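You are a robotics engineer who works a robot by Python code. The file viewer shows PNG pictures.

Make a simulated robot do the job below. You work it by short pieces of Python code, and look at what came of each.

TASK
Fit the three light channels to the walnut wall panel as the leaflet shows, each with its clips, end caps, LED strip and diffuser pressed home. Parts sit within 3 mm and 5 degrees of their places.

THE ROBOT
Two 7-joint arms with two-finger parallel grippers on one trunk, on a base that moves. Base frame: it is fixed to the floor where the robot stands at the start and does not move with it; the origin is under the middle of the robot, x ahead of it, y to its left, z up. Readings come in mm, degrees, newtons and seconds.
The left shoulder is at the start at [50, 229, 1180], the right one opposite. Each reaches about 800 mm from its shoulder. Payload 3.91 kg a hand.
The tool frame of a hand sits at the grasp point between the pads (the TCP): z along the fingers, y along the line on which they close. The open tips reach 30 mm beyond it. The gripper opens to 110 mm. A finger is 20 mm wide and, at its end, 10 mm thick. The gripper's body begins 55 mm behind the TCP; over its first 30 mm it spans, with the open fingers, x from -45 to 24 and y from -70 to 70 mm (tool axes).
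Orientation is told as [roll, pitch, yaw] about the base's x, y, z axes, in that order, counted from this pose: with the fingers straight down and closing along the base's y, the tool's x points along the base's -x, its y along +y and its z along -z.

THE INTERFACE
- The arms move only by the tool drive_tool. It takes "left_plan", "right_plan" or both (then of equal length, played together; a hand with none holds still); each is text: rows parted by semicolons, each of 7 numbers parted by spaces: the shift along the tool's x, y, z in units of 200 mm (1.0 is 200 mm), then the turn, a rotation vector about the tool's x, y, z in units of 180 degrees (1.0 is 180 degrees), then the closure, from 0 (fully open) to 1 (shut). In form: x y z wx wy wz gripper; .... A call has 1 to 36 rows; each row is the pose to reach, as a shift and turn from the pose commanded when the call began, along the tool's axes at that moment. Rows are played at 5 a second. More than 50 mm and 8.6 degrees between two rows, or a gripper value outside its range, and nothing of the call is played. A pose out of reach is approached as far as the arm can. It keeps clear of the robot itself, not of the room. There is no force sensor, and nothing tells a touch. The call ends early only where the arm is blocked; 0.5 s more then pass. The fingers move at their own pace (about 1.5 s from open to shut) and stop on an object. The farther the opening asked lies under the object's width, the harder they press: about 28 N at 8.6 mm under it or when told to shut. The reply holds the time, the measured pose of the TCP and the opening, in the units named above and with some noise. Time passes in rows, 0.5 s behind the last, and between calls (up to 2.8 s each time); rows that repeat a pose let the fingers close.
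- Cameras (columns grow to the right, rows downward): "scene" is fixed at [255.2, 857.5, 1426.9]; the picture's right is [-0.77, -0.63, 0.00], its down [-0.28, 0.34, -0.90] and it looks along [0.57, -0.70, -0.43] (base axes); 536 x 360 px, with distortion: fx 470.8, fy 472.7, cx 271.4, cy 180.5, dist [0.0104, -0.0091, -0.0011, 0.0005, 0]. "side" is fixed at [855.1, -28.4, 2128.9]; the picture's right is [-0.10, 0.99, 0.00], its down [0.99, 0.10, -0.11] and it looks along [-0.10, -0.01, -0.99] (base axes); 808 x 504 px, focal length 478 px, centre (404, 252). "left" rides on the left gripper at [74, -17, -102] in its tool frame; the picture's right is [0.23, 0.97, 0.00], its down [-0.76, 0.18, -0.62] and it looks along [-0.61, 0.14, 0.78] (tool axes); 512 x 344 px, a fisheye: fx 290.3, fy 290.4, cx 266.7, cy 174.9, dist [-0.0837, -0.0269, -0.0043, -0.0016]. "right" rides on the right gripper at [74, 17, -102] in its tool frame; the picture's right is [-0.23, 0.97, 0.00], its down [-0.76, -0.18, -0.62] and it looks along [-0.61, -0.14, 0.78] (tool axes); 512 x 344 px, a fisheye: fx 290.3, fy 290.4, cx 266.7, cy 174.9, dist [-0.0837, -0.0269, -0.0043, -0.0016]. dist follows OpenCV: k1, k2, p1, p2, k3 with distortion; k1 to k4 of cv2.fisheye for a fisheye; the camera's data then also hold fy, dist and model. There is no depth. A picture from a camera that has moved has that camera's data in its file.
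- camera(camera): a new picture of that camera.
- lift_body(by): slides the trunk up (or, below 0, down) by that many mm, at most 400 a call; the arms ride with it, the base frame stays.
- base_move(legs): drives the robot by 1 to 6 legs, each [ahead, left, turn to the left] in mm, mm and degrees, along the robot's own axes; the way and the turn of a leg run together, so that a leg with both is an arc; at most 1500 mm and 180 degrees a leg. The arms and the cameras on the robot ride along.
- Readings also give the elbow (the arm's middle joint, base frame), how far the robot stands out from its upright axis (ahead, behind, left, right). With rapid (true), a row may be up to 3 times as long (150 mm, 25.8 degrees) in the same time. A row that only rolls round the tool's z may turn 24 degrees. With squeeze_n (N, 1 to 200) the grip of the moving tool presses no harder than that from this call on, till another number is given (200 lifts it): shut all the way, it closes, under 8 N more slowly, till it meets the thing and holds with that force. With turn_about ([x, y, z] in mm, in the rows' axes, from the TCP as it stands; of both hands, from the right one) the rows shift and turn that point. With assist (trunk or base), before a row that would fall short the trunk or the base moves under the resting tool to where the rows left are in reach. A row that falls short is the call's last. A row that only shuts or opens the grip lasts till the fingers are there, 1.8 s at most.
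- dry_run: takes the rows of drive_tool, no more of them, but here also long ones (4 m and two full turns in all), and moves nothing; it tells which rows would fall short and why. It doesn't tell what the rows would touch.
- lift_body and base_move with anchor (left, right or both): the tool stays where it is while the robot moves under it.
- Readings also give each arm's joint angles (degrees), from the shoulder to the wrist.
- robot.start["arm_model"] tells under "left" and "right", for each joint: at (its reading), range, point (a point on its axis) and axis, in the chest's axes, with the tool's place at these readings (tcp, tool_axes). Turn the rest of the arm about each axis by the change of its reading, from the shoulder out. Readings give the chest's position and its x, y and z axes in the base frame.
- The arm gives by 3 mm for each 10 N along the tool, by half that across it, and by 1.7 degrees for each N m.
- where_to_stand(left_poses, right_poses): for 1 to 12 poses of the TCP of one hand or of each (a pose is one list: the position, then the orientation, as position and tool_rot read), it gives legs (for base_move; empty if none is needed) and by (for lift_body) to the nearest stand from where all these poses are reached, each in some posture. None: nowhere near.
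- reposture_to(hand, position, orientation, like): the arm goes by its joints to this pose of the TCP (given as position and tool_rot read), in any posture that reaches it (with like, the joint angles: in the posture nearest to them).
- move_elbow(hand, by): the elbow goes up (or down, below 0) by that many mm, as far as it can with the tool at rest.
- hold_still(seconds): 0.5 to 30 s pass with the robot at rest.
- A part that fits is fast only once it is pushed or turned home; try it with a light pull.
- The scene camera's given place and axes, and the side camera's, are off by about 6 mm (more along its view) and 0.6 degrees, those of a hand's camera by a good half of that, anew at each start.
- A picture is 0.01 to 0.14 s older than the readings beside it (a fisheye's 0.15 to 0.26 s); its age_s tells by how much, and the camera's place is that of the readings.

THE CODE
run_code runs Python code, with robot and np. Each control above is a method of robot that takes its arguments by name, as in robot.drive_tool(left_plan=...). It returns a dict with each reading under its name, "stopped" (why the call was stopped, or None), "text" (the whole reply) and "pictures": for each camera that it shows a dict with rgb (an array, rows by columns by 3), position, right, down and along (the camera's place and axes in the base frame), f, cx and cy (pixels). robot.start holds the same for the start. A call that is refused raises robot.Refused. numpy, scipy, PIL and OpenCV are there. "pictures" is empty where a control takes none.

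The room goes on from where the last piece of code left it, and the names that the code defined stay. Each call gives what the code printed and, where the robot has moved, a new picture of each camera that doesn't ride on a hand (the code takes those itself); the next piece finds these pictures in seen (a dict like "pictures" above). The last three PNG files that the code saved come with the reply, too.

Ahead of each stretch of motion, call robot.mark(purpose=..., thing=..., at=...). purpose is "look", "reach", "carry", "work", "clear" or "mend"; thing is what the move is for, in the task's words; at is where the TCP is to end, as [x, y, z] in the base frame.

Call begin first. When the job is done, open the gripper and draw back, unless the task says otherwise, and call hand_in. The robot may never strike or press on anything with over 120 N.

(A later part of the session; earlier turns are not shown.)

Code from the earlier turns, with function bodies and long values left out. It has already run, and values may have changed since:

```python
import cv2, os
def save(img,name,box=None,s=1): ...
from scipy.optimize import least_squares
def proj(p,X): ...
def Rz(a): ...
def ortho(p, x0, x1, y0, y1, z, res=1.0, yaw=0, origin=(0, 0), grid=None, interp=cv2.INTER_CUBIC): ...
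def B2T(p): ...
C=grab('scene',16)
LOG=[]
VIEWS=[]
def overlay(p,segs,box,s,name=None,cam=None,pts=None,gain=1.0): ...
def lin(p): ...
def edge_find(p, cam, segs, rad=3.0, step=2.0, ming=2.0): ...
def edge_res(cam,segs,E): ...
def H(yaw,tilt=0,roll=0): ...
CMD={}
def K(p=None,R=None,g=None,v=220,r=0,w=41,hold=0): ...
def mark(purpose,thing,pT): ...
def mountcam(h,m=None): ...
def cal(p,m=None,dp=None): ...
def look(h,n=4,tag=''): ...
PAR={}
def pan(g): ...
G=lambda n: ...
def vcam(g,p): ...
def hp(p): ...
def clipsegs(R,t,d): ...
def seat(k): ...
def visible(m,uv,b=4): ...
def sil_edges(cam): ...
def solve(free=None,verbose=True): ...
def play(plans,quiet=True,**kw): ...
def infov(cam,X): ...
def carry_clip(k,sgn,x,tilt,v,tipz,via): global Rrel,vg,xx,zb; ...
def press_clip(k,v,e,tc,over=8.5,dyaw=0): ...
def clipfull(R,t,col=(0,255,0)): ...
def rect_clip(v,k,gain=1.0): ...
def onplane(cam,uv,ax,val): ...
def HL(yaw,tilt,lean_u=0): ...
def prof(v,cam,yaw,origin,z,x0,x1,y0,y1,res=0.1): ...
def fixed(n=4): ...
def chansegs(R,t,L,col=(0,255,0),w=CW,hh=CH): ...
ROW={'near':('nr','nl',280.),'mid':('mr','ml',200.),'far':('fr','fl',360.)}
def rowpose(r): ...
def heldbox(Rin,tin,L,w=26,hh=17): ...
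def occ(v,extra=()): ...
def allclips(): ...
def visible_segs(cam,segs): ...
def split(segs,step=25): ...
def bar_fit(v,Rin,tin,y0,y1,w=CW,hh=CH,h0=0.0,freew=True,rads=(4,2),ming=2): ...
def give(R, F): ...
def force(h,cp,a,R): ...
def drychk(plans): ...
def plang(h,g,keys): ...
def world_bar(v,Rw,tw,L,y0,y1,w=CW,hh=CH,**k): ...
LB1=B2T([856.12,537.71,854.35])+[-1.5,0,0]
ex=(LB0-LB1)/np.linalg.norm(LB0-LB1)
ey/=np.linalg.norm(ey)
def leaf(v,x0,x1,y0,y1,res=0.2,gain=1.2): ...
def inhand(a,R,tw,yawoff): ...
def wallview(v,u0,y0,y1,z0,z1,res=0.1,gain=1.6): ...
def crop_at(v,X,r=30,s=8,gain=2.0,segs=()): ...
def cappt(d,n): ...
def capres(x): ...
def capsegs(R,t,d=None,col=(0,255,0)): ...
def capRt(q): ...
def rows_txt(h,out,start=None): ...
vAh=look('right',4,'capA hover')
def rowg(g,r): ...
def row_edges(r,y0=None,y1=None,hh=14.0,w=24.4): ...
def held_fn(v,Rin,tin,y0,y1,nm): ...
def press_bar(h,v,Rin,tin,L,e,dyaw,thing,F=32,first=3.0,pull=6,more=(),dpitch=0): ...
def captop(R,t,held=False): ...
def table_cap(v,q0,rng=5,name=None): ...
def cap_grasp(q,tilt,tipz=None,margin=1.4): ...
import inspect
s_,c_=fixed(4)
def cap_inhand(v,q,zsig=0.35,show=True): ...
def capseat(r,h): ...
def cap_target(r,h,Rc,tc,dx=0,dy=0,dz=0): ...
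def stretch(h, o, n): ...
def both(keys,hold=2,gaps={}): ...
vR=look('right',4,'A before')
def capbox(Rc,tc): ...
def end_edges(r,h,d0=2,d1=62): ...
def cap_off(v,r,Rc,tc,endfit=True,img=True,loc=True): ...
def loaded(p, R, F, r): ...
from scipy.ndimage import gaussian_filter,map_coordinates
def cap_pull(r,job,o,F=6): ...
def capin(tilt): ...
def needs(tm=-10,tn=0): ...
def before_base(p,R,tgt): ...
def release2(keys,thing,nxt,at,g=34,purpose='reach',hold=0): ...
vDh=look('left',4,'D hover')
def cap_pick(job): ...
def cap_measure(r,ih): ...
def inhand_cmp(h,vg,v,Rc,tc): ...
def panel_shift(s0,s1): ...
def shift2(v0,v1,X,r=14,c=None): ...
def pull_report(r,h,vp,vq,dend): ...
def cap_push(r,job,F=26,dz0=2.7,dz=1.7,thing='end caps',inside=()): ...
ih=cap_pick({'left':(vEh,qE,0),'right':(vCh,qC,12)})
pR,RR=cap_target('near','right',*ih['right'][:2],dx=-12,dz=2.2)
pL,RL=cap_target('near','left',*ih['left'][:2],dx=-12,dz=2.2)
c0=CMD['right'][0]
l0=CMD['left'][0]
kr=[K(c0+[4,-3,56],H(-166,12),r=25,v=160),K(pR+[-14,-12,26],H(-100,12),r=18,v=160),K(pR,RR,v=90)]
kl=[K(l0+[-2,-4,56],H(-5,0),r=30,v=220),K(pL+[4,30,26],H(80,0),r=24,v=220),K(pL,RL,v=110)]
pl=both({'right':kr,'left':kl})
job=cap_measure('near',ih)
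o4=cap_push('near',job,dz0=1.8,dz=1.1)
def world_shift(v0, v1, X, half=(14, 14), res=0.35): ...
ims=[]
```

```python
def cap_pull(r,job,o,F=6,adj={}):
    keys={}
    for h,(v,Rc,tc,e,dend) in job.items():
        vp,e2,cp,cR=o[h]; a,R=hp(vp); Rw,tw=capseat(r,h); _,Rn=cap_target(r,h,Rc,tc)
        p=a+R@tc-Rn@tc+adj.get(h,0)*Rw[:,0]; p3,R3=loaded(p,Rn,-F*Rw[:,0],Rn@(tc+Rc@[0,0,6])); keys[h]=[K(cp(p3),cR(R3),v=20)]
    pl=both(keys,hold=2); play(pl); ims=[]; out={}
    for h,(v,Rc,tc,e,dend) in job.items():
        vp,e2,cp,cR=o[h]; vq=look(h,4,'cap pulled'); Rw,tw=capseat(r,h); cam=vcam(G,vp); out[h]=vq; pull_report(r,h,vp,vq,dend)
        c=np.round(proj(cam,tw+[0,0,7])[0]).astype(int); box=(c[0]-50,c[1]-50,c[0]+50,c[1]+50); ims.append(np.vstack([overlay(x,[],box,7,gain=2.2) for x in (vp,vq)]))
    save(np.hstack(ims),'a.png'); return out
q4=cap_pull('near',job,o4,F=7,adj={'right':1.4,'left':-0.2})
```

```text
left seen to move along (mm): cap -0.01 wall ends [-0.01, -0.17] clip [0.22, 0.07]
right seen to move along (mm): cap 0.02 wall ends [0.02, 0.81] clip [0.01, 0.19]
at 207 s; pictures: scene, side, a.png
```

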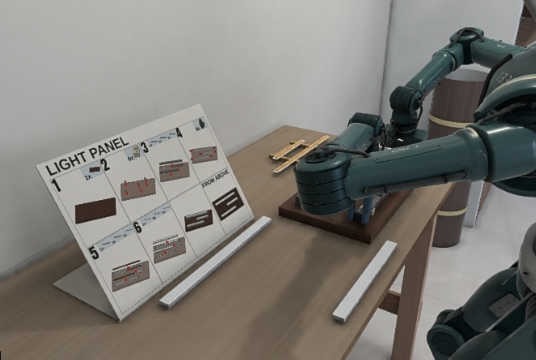

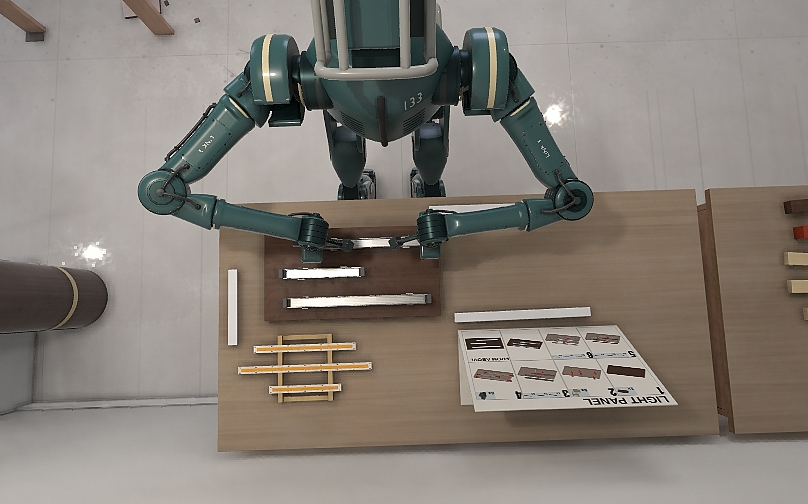

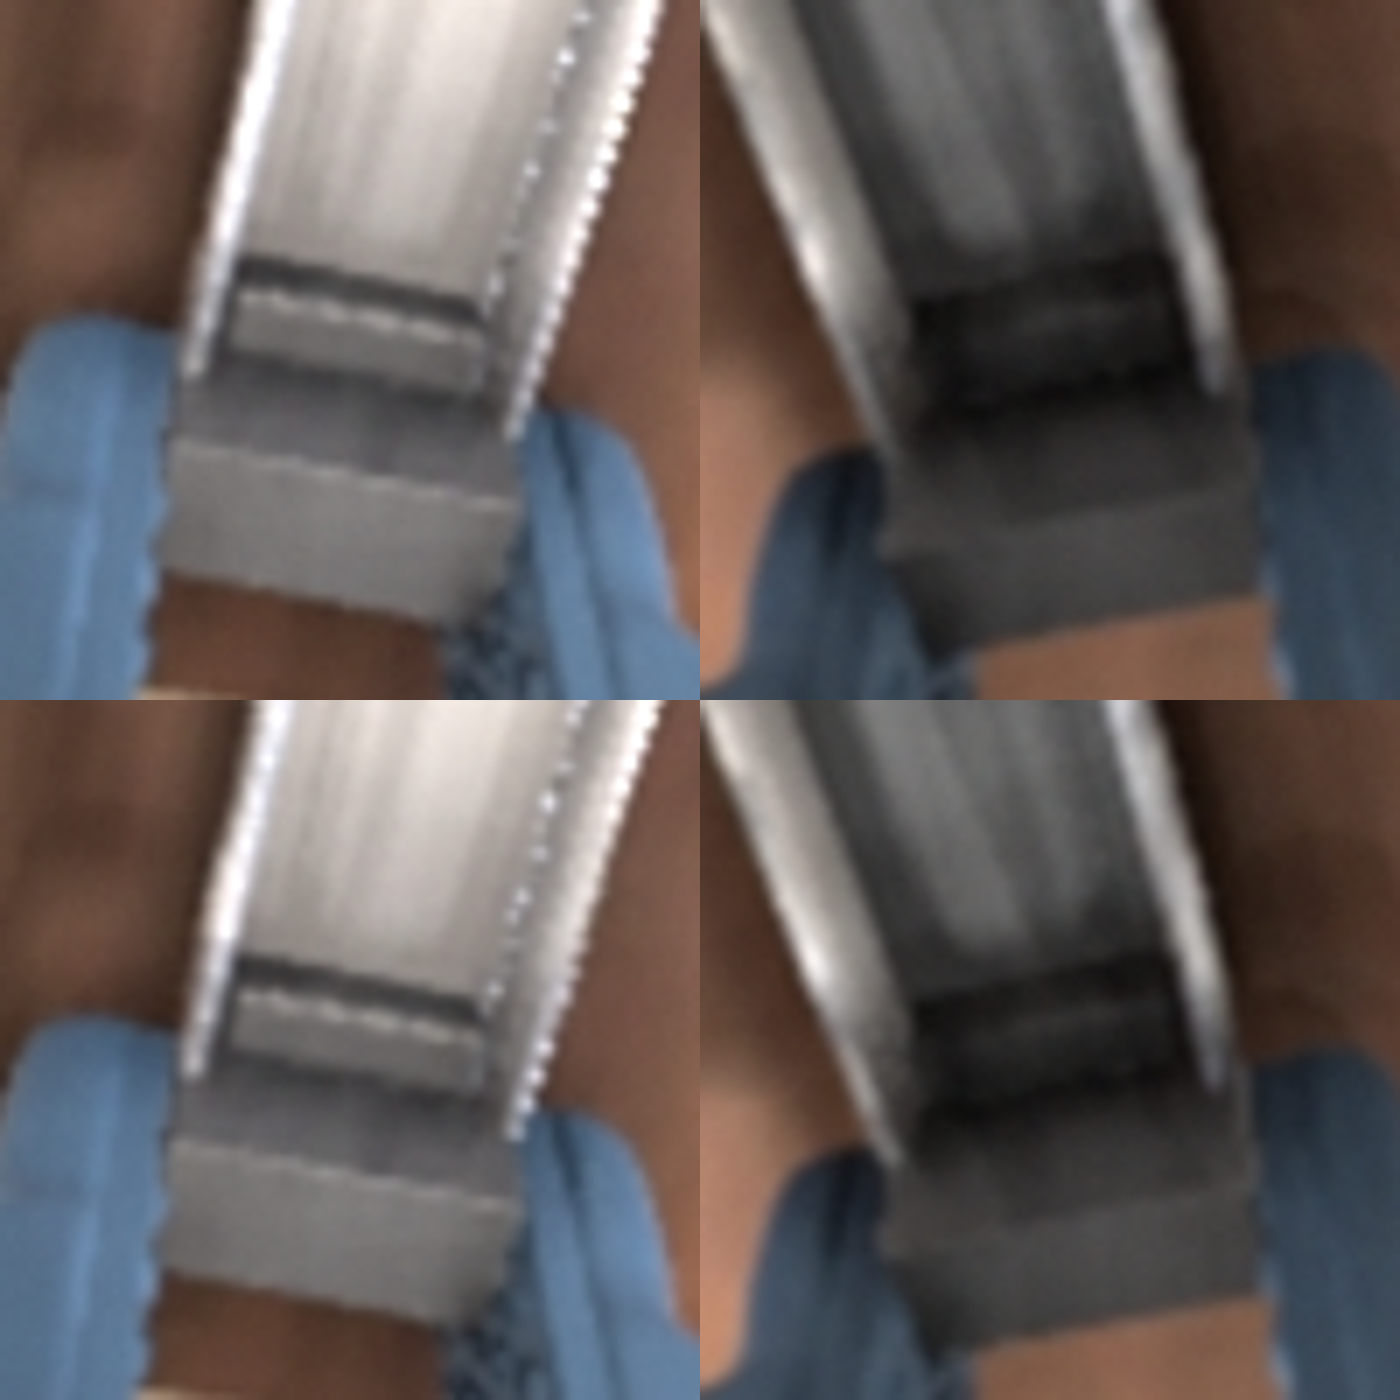

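```python
def seen_by(X,maxd=500):
    out=[]
    for i,v in enumerate(VIEWS):
        cam=vcam(G,v) if 'dpn' in v else cal(v); uv=proj(cam,X)[0]; d=np.linalg.norm(X-cam['position'])
        if d<maxd and infov(cam,X)[0] and 5<uv[0]<507 and 5<uv[1]<339 and visible(occ(v),uv)[0]: out.append((round(d),i,v['hand'],v.get('tag'),uv.round(0).tolist()))
    return sorted(out)
for X in ([945,-272,864],[1000,-233,864],[1056,-312,864],[945,-539,864],[1000,-580,864],[1056,-499,864]): print(X,seen_by(np.array(X,float))[:7])
a=overlay(vAh,[],(240,0,470,120),6,gain=1.0); b=overlay(vR,[],(380,0,512,180),5,gain=1.0)
save(a,'a.png'); save(b,'b.png')
```

```text
[945, -272, 864] [(161, 65, 'right', 'A gripped', [487.0, 51.0]), (194, 60, 'right', 'capA hover', [449.0, 41.0]), (235, 17, 'right', 'ml pressed', [498.0, 62.0]), (236, 79, 'left', 'cap pushed', [41.0, 52.0]), (237, 16, 'right', 'ml close', [494.0, 62.0]), (239, 46, 'right', 'long held', [234.0, 41.0]), (239, 83, 'left', 'cap pushed', [41.0, 59.0])]
[1000, -233, 864] [(138, 55, 'right', 'short gripped', [38.0, 74.0]), (157, 65, 'right', 'A gripped', [414.0, 117.0]), (163, 52, 'right', 'short hover', [79.0, 46.0]), (197, 60, 'right', 'capA hover', [385.0, 98.0]), (200, 32, 'right', 'clip gripped', [22.0, 133.0]), (226, 31, 'right', 'clip1 hover', [55.0, 108.0]), (303, 26, 'right', 'clip2 hover', [39.0, 70.0])]
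[1056, -312, 864] [(105, 65, 'right', 'A gripped', [262.0, 6.0]), (149, 60, 'right', 'capA hover', [264.0, 17.0]), (205, 27, 'right', 'clip gripped', [63.0, 120.0]), (219, 55, 'right', 'short gripped', [33.0, 167.0]), (234, 26, 'right', 'clip2 hover', [91.0, 87.0]), (235, 32, 'right', 'clip gripped', [98.0, 208.0]), (238, 46, 'right', 'long held', [379.0, 62.0])]
[945, -539, 864] [(238, 67, 'right', 'A before', [426.0, 144.0]), (246, 70, 'right', 'cap pushed', [423.0, 155.0]), (246, 72, 'right', 'cap pulled', [422.0, 155.0]), (256, 15, 'right', 'clip gripped', [52.0, 215.0]), (260, 78, 'right', 'cap before', [499.0, 158.0]), (266, 84, 'right', 'cap pushed', [498.0, 168.0]), (266, 86, 'right', 'cap pulled', [498.0, 169.0])]
[1000, -580, 864] [(123, 3, 'right', 'clip6 gripped', [294.0, 31.0]), (169, 2, 'right', 'clip6 hover', [292.0, 17.0]), (209, 15, 'right', 'clip gripped', [105.0, 223.0]), (224, 20, 'right', 'clip gripped', [26.0, 174.0]), (231, 14, 'right', 'clip5 hover', [121.0, 182.0]), (251, 19, 'right', 'clip3 hover', [52.0, 140.0]), (294, 67, 'right', 'A before', [461.0, 163.0])]
[1056, -499, 864] [(144, 20, 'right', 'clip gripped', [93.0, 131.0]), (170, 3, 'right', 'clip6 gripped', [434.0, 140.0]), (181, 19, 'right', 'clip3 hover', [127.0, 93.0]), (187, 15, 'right', 'clip gripped', [72.0, 84.0]), (206, 2, 'right', 'clip6 hover', [409.0, 103.0]), (217, 14, 'right', 'clip5 hover', [102.0, 58.0]), (316, 24, 'right', 'fr pressed2', [499.0, 154.0])]
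at 207 s; pictures: a.png, b.png
```

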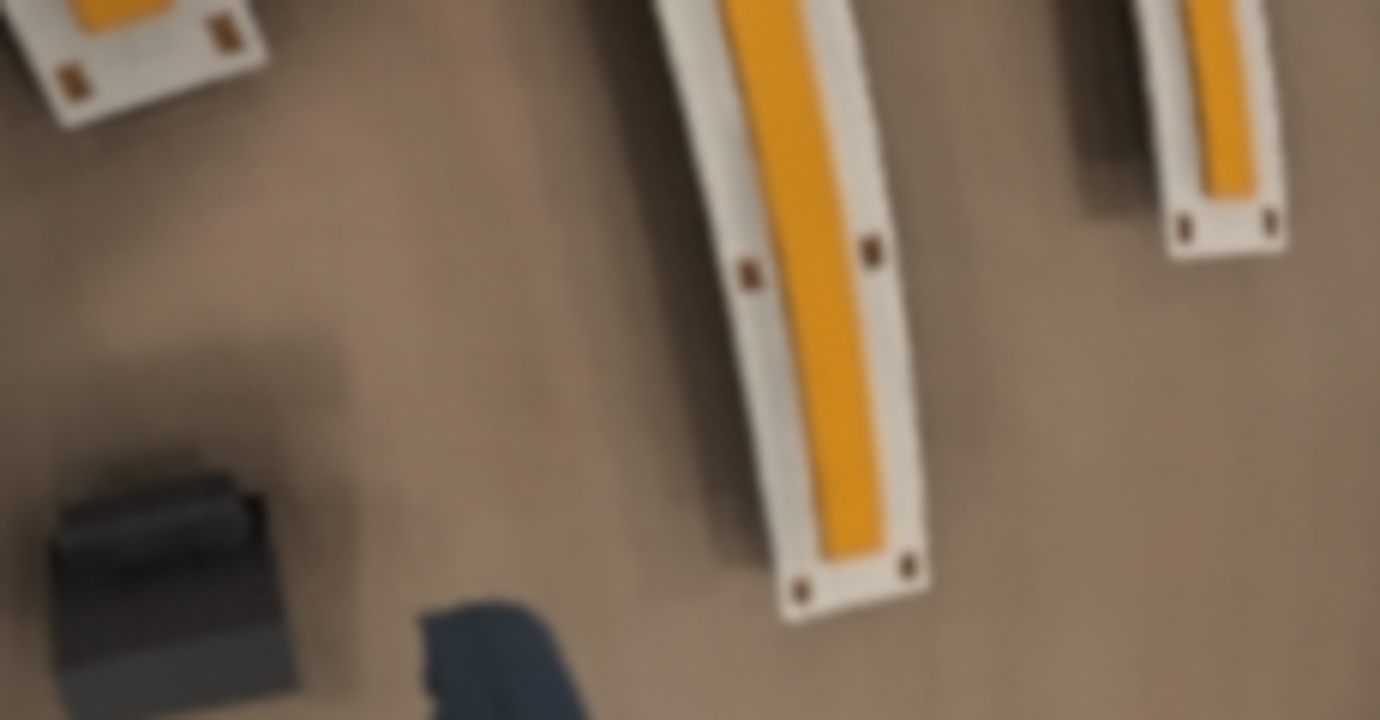

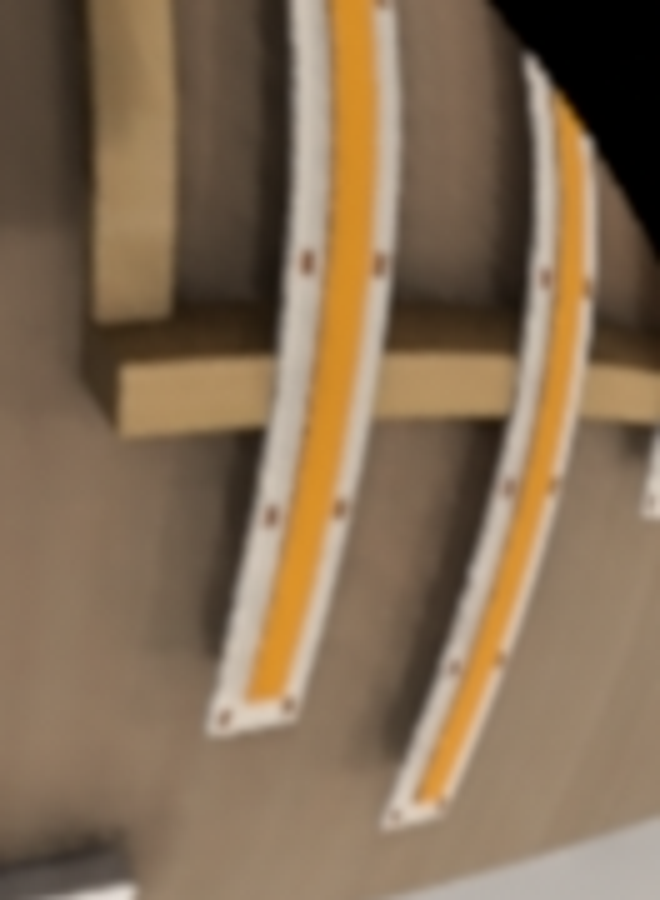

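```python
ims=[]
for i,X in ((3,[1000,-575,864]),(55,[1000,-240,864]),(20,[1056,-495,864]),(65,[1000,-240,864]),(52,[1000,-240,864]),(15,[1056,-495,864])):
    v=VIEWS[i]; cam=vcam(G,v) if 'dpn' in v else cal(v); c=np.round(proj(cam,X)[0]).astype(int); c=np.clip(c,[40,40],[470,300]); print(i,cam['position'].round(0))
    ims.append(overlay(v,[],(c[0]-40,c[1]-40,c[0]+40,c[1]+40),6.5))
save(np.vstack([np.hstack(ims[:3]),np.hstack(ims[3:])]),'a.png')
# leaflet
best=[]
for i,v in enumerate(VIEWS):
    cam=cal(v); X=LB1+150*ex+60*ey; d=np.linalg.norm(X-cam['position'])
    if infov(cam,X)[0] and visible(occ(v),proj(cam,X))[0]: best.append((round(d),i,v['hand'],v.get('tag')))
print(sorted(best)[:8],LB1,ex,ey)
cam=cal(c_); 
def leafc(v,cam,x0,x1,y0,y1,res=0.3,gain=1.3):
    xs=np.arange(x0,x1,res); ys=np.arange(y1,y0,-res); XX,YY=np.meshgrid(xs,ys)
    uv=proj(cam,LB1+XX.reshape(-1,1)*ex+YY.reshape(-1,1)*ey).astype(np.float32)
    return np.clip(cv2.remap((v['flt']*gain).astype(np.float32),uv[:,0].reshape(XX.shape),uv[:,1].reshape(XX.shape),cv2.INTER_CUBIC),0,255).astype(np.uint8)
C0=dict(C); C0['name']='scene'
save(leafc(C0,cal(C0),-10,440,-10,310),'b.png')
```

```text
3 [ 978. -590.  985.]
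55 [ 975. -129.  951.]
20 [1057. -378.  942.]
65 [1048. -346.  963.]
52 [ 959. -131.  984.]
15 [1159. -578.  999.]
[(249, 64, 'left', 'capF hover')] [918.22 419.76 854.35] [ 0. -1. -0.] [0.5  0.   0.86]
at 207 s; pictures: a.png, b.png
```

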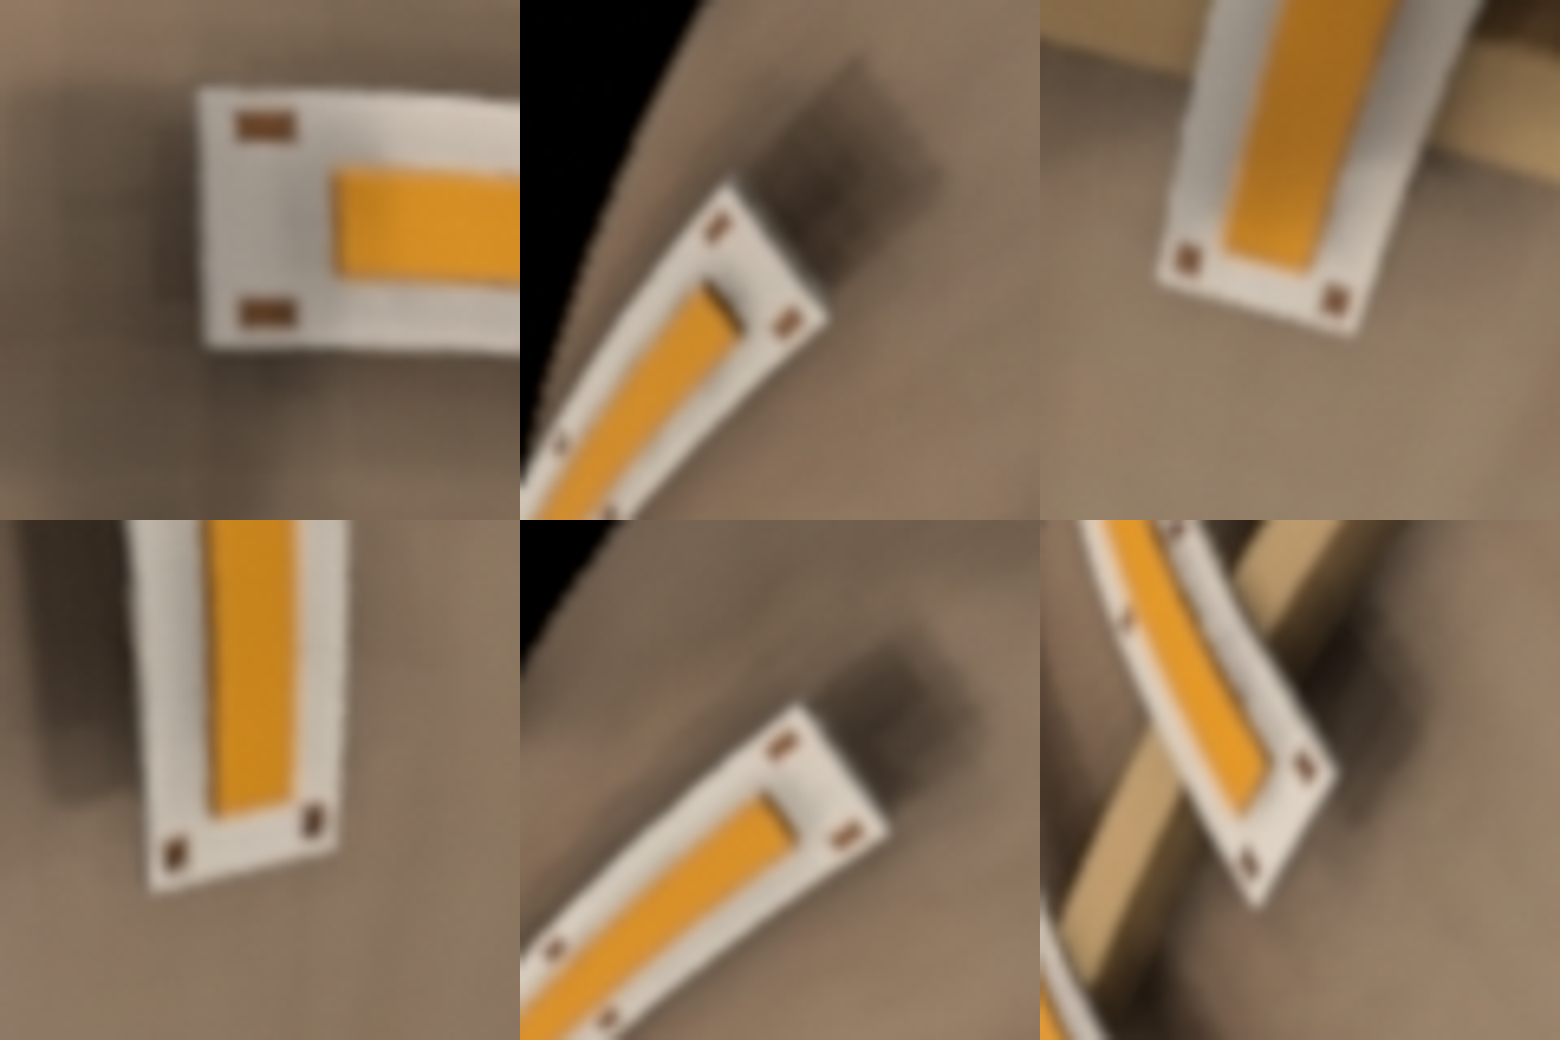

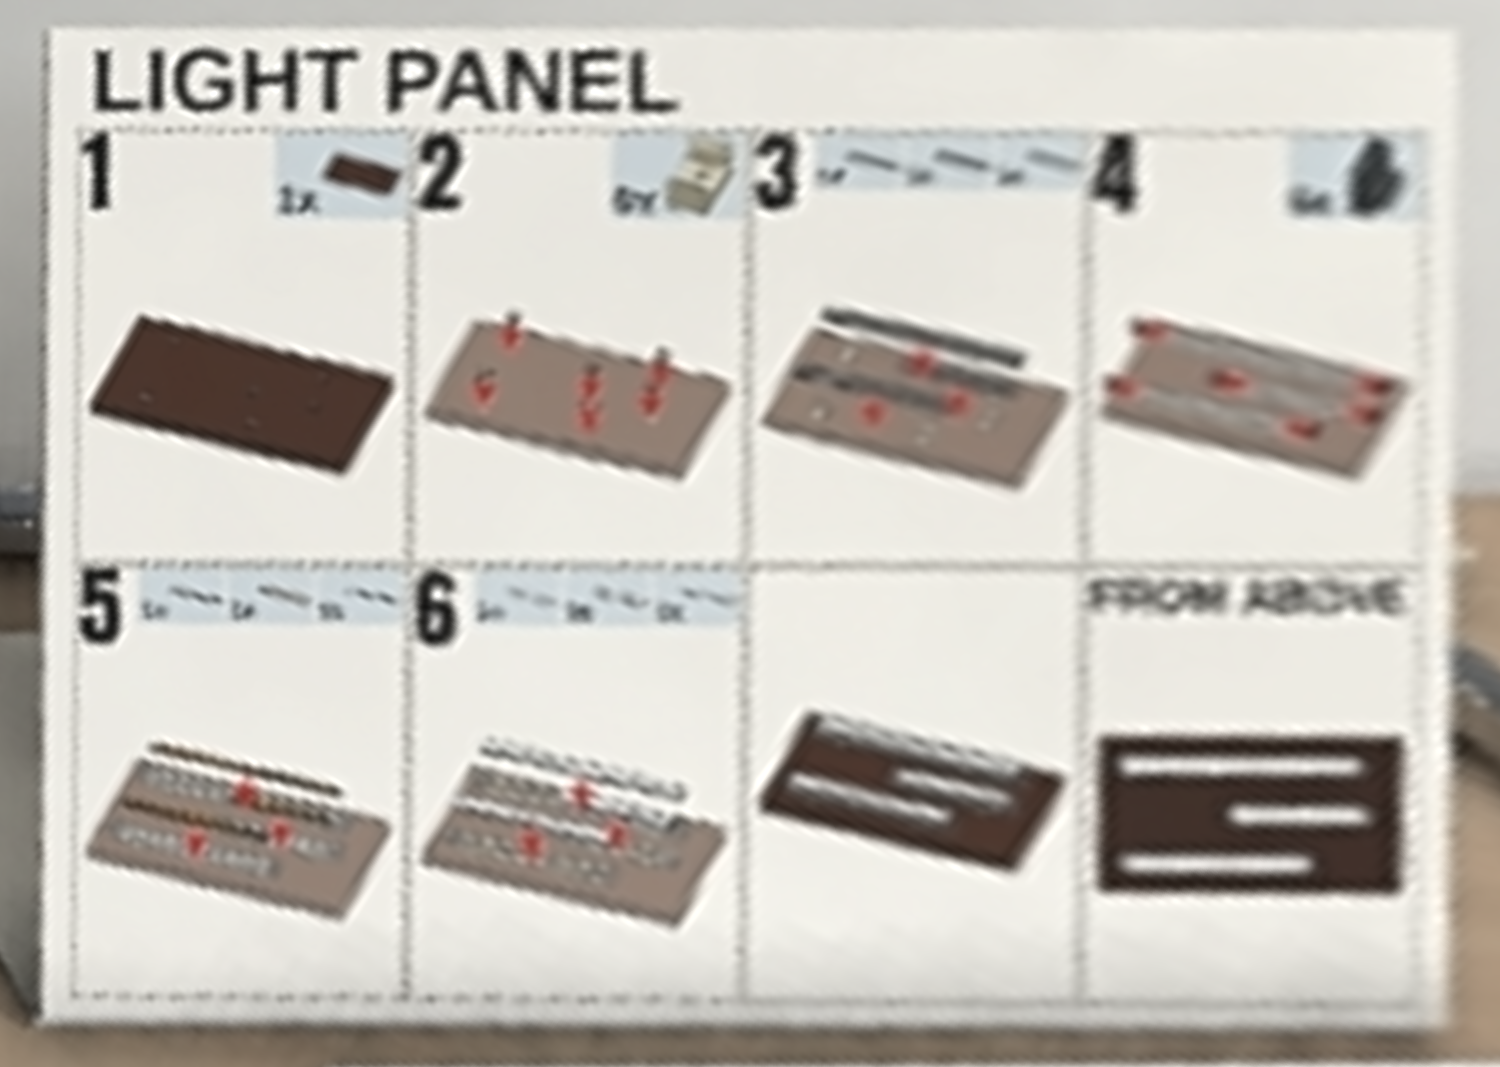

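```python
def camof(v): return vcam(G,v) if 'dpn' in v else cal(v)
def rect_segs(x,m=1.5):
    u,v_,yaw,z,W,L=x; R=Rz(np.radians(yaw)); P=lambda a,b:R@np.array([a,b,0])+[u,v_,z]
    return [(P(s*W/2,-L/2+m),P(s*W/2,L/2-m)) for s in (1,-1)]+[(P(-W/2+m,s*L/2),P(W/2-m,s*L/2)) for s in (1,-1)]
def rect_edges(v,x,rad,maxd=260,ming=4,step=4):
    cam=camof(v); sg=rect_segs(x); E=[]
    for i in range(4):
        Ei=[(i,)+e[1:] for e in edge_find(v,cam,[sg[i]],rad,step if i<2 else 2,ming)]; E+=Ei
    if not v.get('hand'): return E
    m=occ(v); X=lambda e:sg[e[0]][0]+e[1]*(sg[e[0]][1]-sg[e[0]][0])
    return [e for e in E if visible(m,e[2])[0] and np.linalg.norm(X(e)-cam['position'])<maxd and infov(cam,X(e))[0]]
def rect_fit(x0,views,rads=(4,2.5,1.5),sig=(10,10,3,3,3,10),maxd=260,vs=0.6):
    x0=np.array(x0,float); n=len(views); p=np.r_[x0,np.zeros(3*n)]
    for rad in rads:
        Es=[]
        for k,v in enumerate(views):
            x=p[:6].copy(); x[[0,1,3]]+=p[6+3*k:9+3*k]; Es.append(rect_edges(v,x,rad,maxd))
        def res(p,parts=False):
            r=[]
            for k,(v,E) in enumerate(zip(views,Es)):
                x=p[:6].copy(); x[[0,1,3]]+=p[6+3*k:9+3*k]; r.append(edge_res(camof(v),rect_segs(x),E)/0.5)
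            return r if parts else np.r_[np.concatenate(r),(p[:6]-x0)/sig,p[6:]/vs*2]
        s=least_squares(res,p,loss='soft_l1'); p=s.x
    sd=np.sqrt(np.diag(np.linalg.inv(s.jac.T@s.jac)))[:6]*2
    print('u,v,yaw,z,W,L',p[:6].round(2),'+-',sd.round(2),[(sum(e[0]<2 for e in E),sum(e[0]==2 for e in E),sum(e[0]==3 for e in E),round(float(r.std()*0.5),2) if len(r) else 0) for E,r in zip(Es,res(p,True))])
    return p[:6]
s3=fixed(6)[0]
save(ortho(dict(cal(s3),flt=s3['flt']),900,1100,-600,-215,864,0.27,grid=20),'a.png')
ST={}
ST['far']=rect_fit([1001.5,-406.5,0,864,19,346],[VIEWS[i] for i in (3,2,55,52,65,60,32,15,14,20)])
ST['near']=rect_fit([949,-406.5,0,864,19,266],[VIEWS[i] for i in (65,60,67,70,15,46)])
ST['mid']=rect_fit([1054,-406.5,0,864,19,186],[VIEWS[i] for i in (65,60,27,20,3,19,15,2)])
```

```text
u,v,yaw,z,W,L [1001.69 -405.47   -0.28  865.39   18.62  346.85] +- [0.27 0.3  0.06 0.41 0.09 0.6 ] [(52, 0, 16, 0.15), (64, 0, 12, 0.14), (4, 11, 0, 0.09), (21, 10, 0, 0.15), (107, 12, 0, 0.18), (70, 10, 0, 0.16), (21, 5, 0, 0.38), (43, 0, 6, 0.32), (33, 0, 7, 0.34), (139, 0, 6, 0.25)]
u,v,yaw,z,W,L [ 949.09 -405.52   -0.41  865.55   19.04  266.9 ] +- [0.4  0.45 0.11 0.47 0.16 0.93] [(18, 7, 0, 0.28), (27, 8, 0, 0.16), (75, 0, 7, 0.25), (79, 0, 7, 0.29), (9, 0, 4, 0.16), (20, 0, 0, 0.14)]
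u,v,yaw,z,W,L [1053.44 -406.41   -0.36  865.87   18.45  186.68] +- [0.26 0.37 0.1  0.52 0.13 0.67] [(1, 11, 0, 0.05), (4, 15, 0, 0.06), (58, 8, 0, 0.29), (91, 0, 13, 0.18), (22, 0, 11, 0.32), (55, 0, 11, 0.16), (13, 0, 10, 0.3), (29, 0, 10, 0.33)]
at 207 s; pictures: a.png
```

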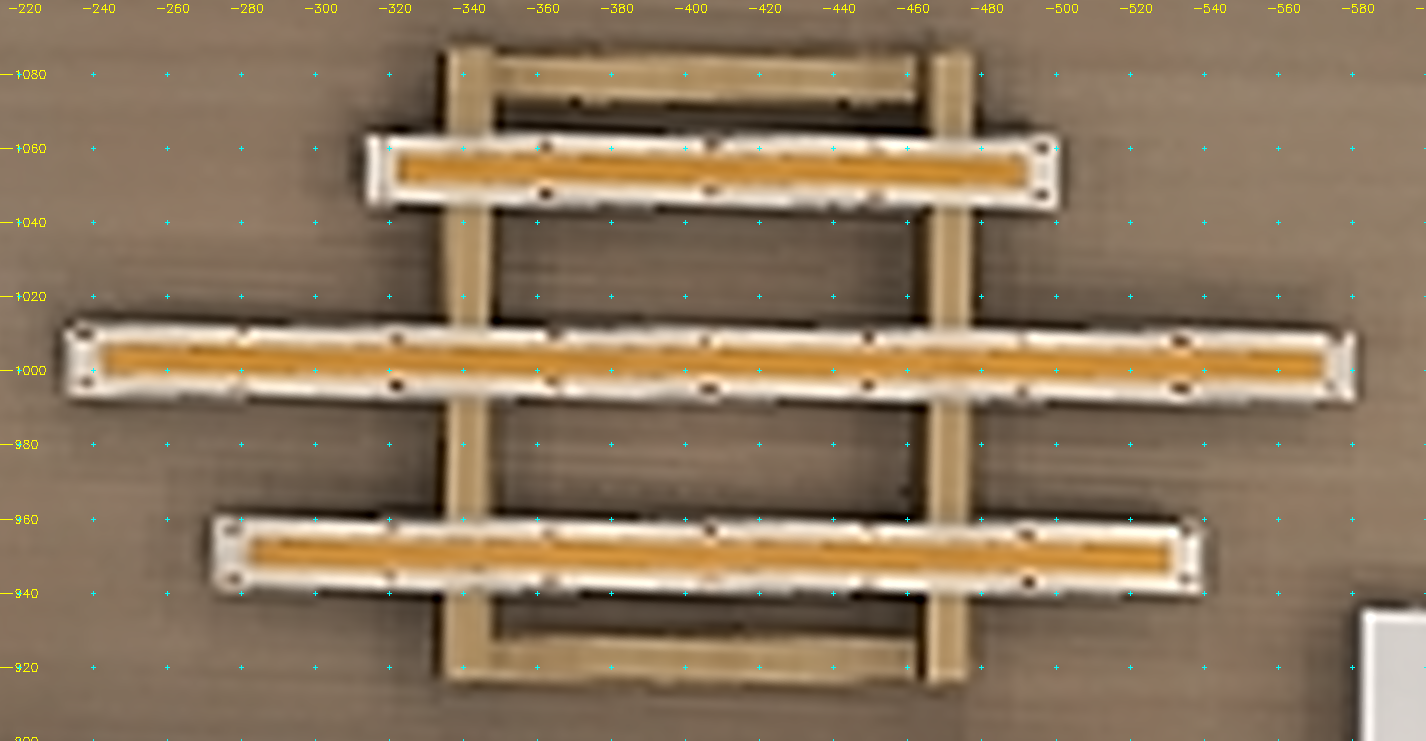

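```python
print(type(LOG[0]),list(LOG[0].keys()))
last=None
for L in LOG:
    b=L.get('robot x, y, heading')
    if b is None: continue
    p=B2T([b[0],b[1],0]); cur=np.array([p[0],p[1],b[2]-7.6])
    if last is None or np.abs(cur-last).max()>6 or L.get('stopped'):
        print(L['time_s'],cur.round(0),'chest z',L['chest position'][2],L.get('stands out'),L.get('stopped'))
    last=cur
for vv in (-341,-471):
    x=rect_fit([1001.5,vv+0.5,90-0.35,862.5,12,170],[VIEWS[i] for i in ((67,70,20,3,2,15,14,19) if vv<-400 else (65,60,27,26,46,55,52,32,20))],rads=(3,2,1.5))
s4,c4=fixed(4); save(overlay(c4,[],(380,120,536,360),5,gain=1.8),'a.png'); save(overlay(vDh,[],(330,130,512,344),5,gain=1.8),'b.png')
```

```text
<class 'dict'> ['stopped', 'time_s', 'left_position', 'left_tool_rot', 'left_finger_gap', 'left_joint angles', 'left_elbow', 'right_position', 'right_tool_rot', 'right_finger_gap', 'right_joint angles', 'right_elbow', 'trunk travel left (down, up)', 'robot x, y, heading', 'stands out', 'chest position', 'chest axes', 'arm_model']
0.0 [ 0.  1. -8.] chest z 1179.7 [424.0, 295.0, 398.0, 549.0] None
10.3 [ 309. -534.   61.] chest z 1180.4 [424.0, 295.0, 398.0, 549.0] stopped in leg 1: the robot was blocked (the scanner: something stands in the base's way); the commanded pose is now the measured one
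74.7 [ 346. -369.   63.] chest z 1181.2 [406.0, 295.0, 397.0, 699.0] stopped in leg 1: the robot was blocked (the scanner: something stands in the base's way); the commanded pose is now the measured one
90.3 [ 339. -230.   63.] chest z 1181.3 [451.0, 295.0, 398.0, 644.0] None
116.0 [343. -84.  72.] chest z 1184.1 [406.0, 295.0, 398.0, 710.0] None
133.1 [ 351. -238.   28.] chest z 1182.3 [529.0, 295.0, 397.0, 579.0] None
183.3 [ 329. -169.   -0.] chest z 1180.1 [405.0, 295.0, 601.0, 597.0] None
u,v,yaw,z,W,L [1001.34 -340.89   89.76  863.3    11.99  169.91] +- [ 8.95  0.43  0.19  0.48  0.19 17.89] [(0, 0, 0, 0), (0, 0, 0, 0), (33, 0, 6, 0.35), (28, 0, 5, 0.27), (35, 0, 5, 0.18), (8, 0, 1, 0.18), (11, 0, 0, 0.26), (5, 0, 0, 0.47), (0, 0, 0, 0)]
u,v,yaw,z,W,L [1000.82 -470.75   89.72  863.71   11.87  169.87] +- [0.42 0.37 0.12 0.44 0.14 0.83] [(28, 5, 0, 0.15), (32, 5, 0, 0.25), (1, 0, 6, 0.56), (47, 0, 0, 0.27), (46, 0, 4, 0.24), (49, 0, 3, 0.38), (32, 0, 3, 0.37), (34, 0, 5, 0.2)]
at 207 s; pictures: a.png, b.png
```

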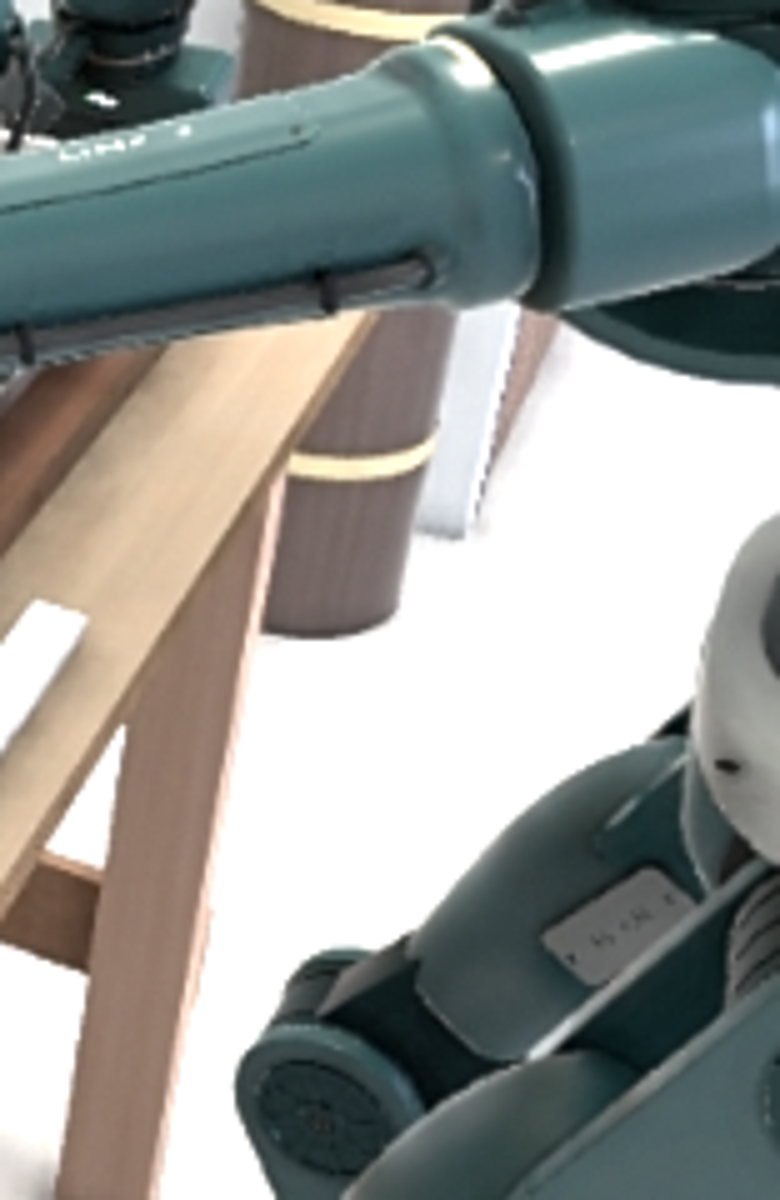

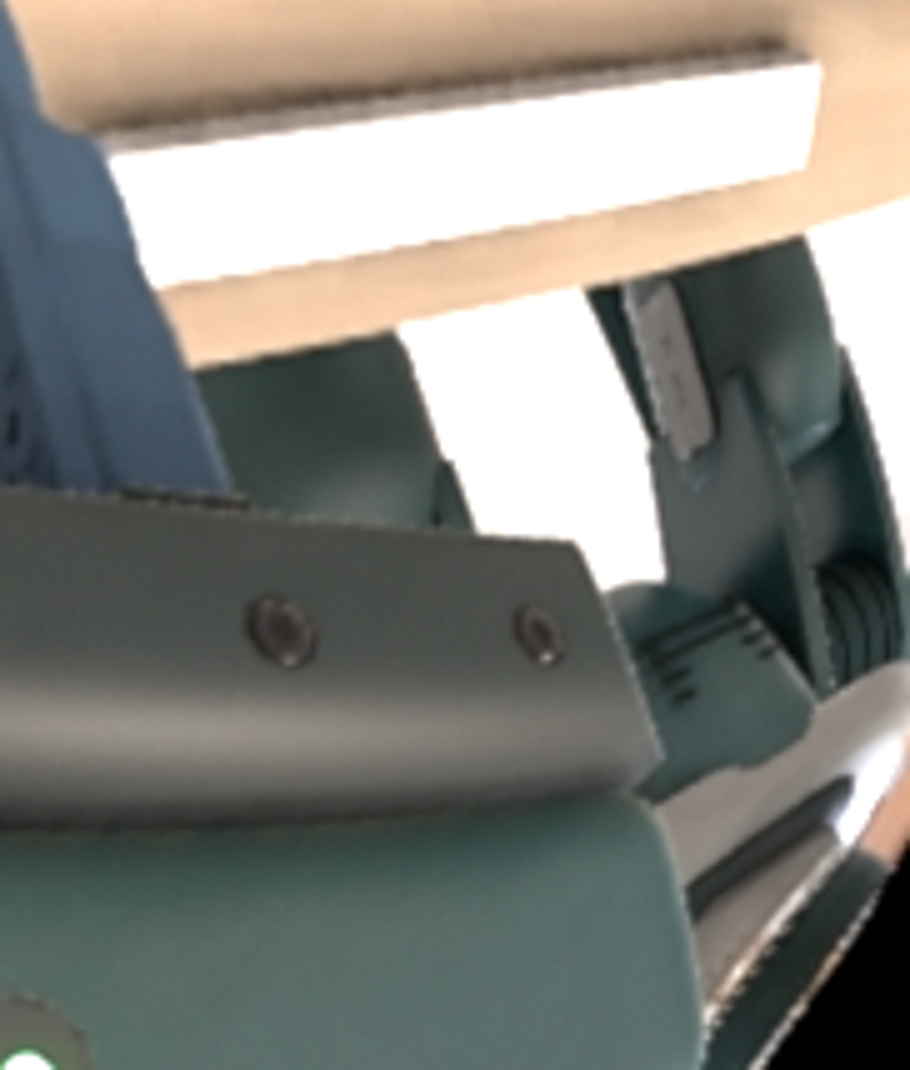

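```python
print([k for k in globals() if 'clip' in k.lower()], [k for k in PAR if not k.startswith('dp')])
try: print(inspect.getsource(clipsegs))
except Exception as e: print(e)
print({k:seat(k).round(2) for k in ('nr','nl','mr','ml','fr','fl')})
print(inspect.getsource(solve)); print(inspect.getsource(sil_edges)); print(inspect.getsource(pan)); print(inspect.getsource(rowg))
```

```text
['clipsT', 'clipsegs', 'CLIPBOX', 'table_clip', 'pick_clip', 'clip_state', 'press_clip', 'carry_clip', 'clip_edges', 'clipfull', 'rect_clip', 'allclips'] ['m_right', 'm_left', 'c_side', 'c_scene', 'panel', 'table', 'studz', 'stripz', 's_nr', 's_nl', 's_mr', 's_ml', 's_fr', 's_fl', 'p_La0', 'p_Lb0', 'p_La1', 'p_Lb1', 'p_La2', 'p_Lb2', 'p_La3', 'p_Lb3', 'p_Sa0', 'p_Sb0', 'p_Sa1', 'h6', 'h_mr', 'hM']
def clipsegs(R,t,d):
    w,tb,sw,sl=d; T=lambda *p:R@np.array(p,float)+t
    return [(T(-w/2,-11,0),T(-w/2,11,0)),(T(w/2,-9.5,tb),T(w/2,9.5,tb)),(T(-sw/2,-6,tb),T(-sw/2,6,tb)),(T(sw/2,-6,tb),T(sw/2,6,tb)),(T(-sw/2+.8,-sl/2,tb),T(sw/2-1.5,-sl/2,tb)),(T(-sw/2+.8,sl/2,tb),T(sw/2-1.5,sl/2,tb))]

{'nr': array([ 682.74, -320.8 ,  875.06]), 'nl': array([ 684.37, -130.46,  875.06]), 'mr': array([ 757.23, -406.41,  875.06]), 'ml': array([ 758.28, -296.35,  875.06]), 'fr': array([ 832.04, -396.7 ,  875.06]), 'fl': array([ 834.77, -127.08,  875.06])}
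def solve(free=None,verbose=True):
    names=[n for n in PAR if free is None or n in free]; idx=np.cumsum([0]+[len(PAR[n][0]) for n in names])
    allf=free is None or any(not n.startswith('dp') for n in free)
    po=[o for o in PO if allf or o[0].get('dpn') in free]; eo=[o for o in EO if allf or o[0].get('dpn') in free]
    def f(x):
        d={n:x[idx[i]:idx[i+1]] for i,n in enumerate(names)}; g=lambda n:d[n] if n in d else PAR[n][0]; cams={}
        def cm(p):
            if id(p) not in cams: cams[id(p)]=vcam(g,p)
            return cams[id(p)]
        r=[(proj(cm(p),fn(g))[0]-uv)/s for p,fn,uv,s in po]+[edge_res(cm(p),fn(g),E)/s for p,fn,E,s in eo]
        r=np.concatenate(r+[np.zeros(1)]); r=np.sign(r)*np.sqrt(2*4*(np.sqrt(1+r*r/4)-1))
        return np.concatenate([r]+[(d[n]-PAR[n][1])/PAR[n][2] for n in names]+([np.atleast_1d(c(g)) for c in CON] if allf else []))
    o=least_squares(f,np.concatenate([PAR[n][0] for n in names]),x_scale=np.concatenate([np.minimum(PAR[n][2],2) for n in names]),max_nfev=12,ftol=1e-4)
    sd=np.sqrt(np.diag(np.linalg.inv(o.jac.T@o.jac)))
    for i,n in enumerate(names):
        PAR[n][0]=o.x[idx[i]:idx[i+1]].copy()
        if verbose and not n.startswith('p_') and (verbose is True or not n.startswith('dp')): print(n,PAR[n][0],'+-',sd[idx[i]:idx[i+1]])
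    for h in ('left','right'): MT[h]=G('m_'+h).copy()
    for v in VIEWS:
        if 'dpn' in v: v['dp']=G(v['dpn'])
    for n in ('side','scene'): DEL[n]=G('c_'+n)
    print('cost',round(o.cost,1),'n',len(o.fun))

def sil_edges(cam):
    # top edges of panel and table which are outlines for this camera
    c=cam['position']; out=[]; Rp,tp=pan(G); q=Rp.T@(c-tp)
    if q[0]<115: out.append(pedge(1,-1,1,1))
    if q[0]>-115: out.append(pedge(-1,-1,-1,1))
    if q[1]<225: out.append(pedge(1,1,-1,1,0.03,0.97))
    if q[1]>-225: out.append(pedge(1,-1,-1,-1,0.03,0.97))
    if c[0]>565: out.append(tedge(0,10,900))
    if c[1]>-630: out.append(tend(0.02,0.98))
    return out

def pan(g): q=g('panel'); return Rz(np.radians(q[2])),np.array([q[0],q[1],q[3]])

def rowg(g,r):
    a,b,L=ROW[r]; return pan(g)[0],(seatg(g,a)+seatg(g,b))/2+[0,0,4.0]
at 207 s; pictures: none, as the robot has not moved
```

```python
def prof(v,r,x,z,y0,y1,hw=0.45,cam=None,feat=None):
    R,t=rowpose(r); cam=cam or camof(v); ys=np.arange(y0,y1,0.1); img=lin(v).astype(float); img=img.mean(2) if feat is None else feat(img); out=0
    for dx in (-hw,0,hw):
        uv=proj(cam,np.stack([np.full_like(ys,x+dx),ys,np.full_like(ys,z)],1)@R.T+t); out=out+map_coordinates(img,[uv[:,1],uv[:,0]],order=1,mode='nearest')/3
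    return ys,out,uv
def step_at(ys,p,y,sgn,rad=3):
    g=sgn*np.gradient(gaussian_filter(p,3)); m=abs(ys-y)<rad; k=np.argmax(np.where(m,g,-1e9)); w=np.maximum(g-0.5*g[k],0)*(abs(ys-ys[k])<1.5)
    return (w*ys).sum()/max(w.sum(),1e-9),g[k]*10
for v in VIEWS:
    if v.get('tag') in ('A before','F before','cap before','D backed'):
        h=v['hand']; a,_=hp(v); r=min(ROW,key=lambda r:abs(rowpose(r)[1][0]-a[0])); L=ROW[r][2]; s=1 if h=='left' else -1; res=[]
        for sx in (1,-1):
            ys,p,uv=prof(v,r,sx*11.3,14,s*L/2-8,s*L/2+8); e=step_at(ys,p,s*L/2,-s)
            ys,p,uv=prof(v,r,sx*14.5,14,s*(L/2-45)-15,s*(L/2-45)+15); c=step_at(ys,p,s*(L/2-36),-s); c2=step_at(ys,p,s*(L/2-54),s)
            res.append((round(e[0]-s*L/2,2),round(c[0]-s*(L/2-36),2),round(c2[0]-s*(L/2-54),2),round(uv[:,1].min())))
        print(r,h,v['tag'],'dp v',round(v['dp'][1],2),'(end, clip outer, clip inner) offsets:',res)
```

```text
far right A before dp v -0.68 (end, clip outer, clip inner) offsets: [(np.float64(-1.18), np.float64(0.76), np.float64(4.29), -36), (np.float64(-0.88), np.float64(0.63), np.float64(0.98), -13)]
far left F before dp v 0.85 (end, clip outer, clip inner) offsets: [(np.float64(0.17), np.float64(-0.41), np.float64(4.09), -32), (np.float64(0.2), np.float64(-0.45), np.float64(-0.93), -14)]
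mid left cap before dp v 0.01 (end, clip outer, clip inner) offsets: [(np.float64(-1.59), np.float64(-1.48), np.float64(3.8), -27), (np.float64(-1.32), np.float64(-1.43), np.float64(-2.72), -12)]
mid right cap before dp v -0.26 (end, clip outer, clip inner) offsets: [(np.float64(-0.08), np.float64(-0.53), np.float64(3.81), -33), (np.float64(-0.06), np.float64(-0.34), np.float64(-2.04), -17)]
mid left D backed dp v 0.02 (end, clip outer, clip inner) offsets: [(np.float64(-0.95), np.float64(-0.6), np.float64(1.49), -18), (np.float64(-1.03), np.float64(-0.57), np.float64(-0.14), -4)]
near left cap before dp v 1.44 (end, clip outer, clip inner) offsets: [(np.float64(0.81), np.float64(0.11), np.float64(-3.4), -34), (np.float64(0.55), np.float64(0.23), np.float64(2.23), -17)]
near right cap before dp v -0.0 (end, clip outer, clip inner) offsets: [(np.float64(0.72), np.float64(2.03), np.float64(4.06), -38), (np.float64(0.75), np.float64(1.84), np.float64(-0.77), -16)]
at 207 s; pictures: none, as the robot has not moved
```

```python
for v in VIEWS:
    if v.get('tag') in ('A before','F before','cap before','D backed','cap pushed','cap pulled'):
        h=v['hand']; a,_=hp(v); r=min(ROW,key=lambda r:abs(rowpose(r)[1][0]-a[0])); L=ROW[r][2]; s=1 if h=='left' else -1; res=[]
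        ck=abs((rowpose(r)[0].T@(seat(ROW[r][0])-rowpose(r)[1]))[1])
        for sx in (1,-1):
            ys,p,uv=prof(v,r,sx*11.3,14,s*L/2-8,s*L/2+8); e=step_at(ys,p,s*L/2,-s)
            ys,p,uv=prof(v,r,sx*14.6,11,s*ck-15,s*ck+15); c=step_at(ys,p,s*(ck+9),-s); c2=step_at(ys,p,s*(ck-9),s)
            res.append([e[0]-s*L/2,c[0]-s*(ck+9),c2[0]-s*(ck-9)])
        res=np.array(res); print(r,h,v['tag'],'dpv',round(v['dp'][1],2) if 'dp' in v else None,res.round(2).tolist(),'end-clip',round((res[:,0]-res[:,1]).mean(),2))
```

```text
far right A before dpv -0.68 [[-1.18, -0.6, 4.21], [-0.88, -0.76, 2.2]] end-clip -0.35
far left F before dpv 0.85 [[0.17, 0.11, 3.99], [0.2, 0.04, -3.13]] end-clip 0.11
far left cap pushed dpv 0.39 [[-0.04, -0.05, -0.45], [-0.11, 0.02, -0.11]] end-clip -0.06
far right cap pushed dpv -0.93 [[3.33, -0.05, 0.19], [2.19, -0.12, 0.1]] end-clip 2.85
far left cap pulled dpv 0.37 [[0.14, 0.09, -0.32], [0.11, 0.12, -0.01]] end-clip 0.02
far right cap pulled dpv -0.94 [[2.94, -0.26, -0.01], [1.96, -0.27, -0.1]] end-clip 2.72
mid left cap before dpv 0.01 [[-1.59, -1.73, 3.45], [-1.32, -1.63, 2.26]] end-clip 0.22
mid right cap before dpv -0.26 [[-0.08, -0.22, 4.36], [-0.06, -0.08, 1.48]] end-clip 0.08
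mid left cap pushed dpv 0.01 [[-0.34, -0.42, -1.25], [-0.22, -0.26, -0.32]] end-clip 0.06
mid right cap pushed dpv -0.16 [[-0.38, -0.11, -0.04], [0.04, -0.12, -0.0]] end-clip -0.05
mid left D backed dpv 0.02 [[-0.95, -0.89, 0.29], [-1.03, -0.87, -0.75]] end-clip -0.11
mid left cap pushed dpv 0.01 [[-1.12, -0.99, -1.04], [-0.92, -0.81, -0.78]] end-clip -0.12
mid right cap pushed dpv 0.01 [[0.36, -0.18, -0.52], [-0.11, -0.18, -0.12]] end-clip 0.3
mid left cap pulled dpv 0.01 [[-1.49, -1.35, -1.41], [-1.28, -1.18, -1.14]] end-clip -0.12
mid right cap pulled dpv 0.2 [[-0.27, 0.02, -0.27], [2.5, -0.14, 0.06]] end-clip 1.18
near left cap before dpv 1.44 [[0.81, 0.25, -3.9], [0.55, 0.33, 0.61]] end-clip 0.39
near right cap before dpv -0.0 [[0.72, 1.26, 4.08], [0.75, 1.06, 0.98]] end-clip -0.43
near left cap pushed dpv 1.84 [[0.51, 0.26, -0.37], [0.41, 0.21, 0.29]] end-clip 0.22
near right cap pushed dpv 0.0 [[-0.31, -0.57, 0.07], [1.75, -0.43, -0.14]] end-clip 1.22
near left cap pulled dpv None [[-1.32, -1.76, -2.18], [-1.21, -1.59, -1.29]] end-clip 0.41
near right cap pulled dpv None [[0.16, 0.04, -0.41], [1.0, -0.32, -0.29]] end-clip 0.72
at 207 s; pictures: none, as the robot has not moved
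```

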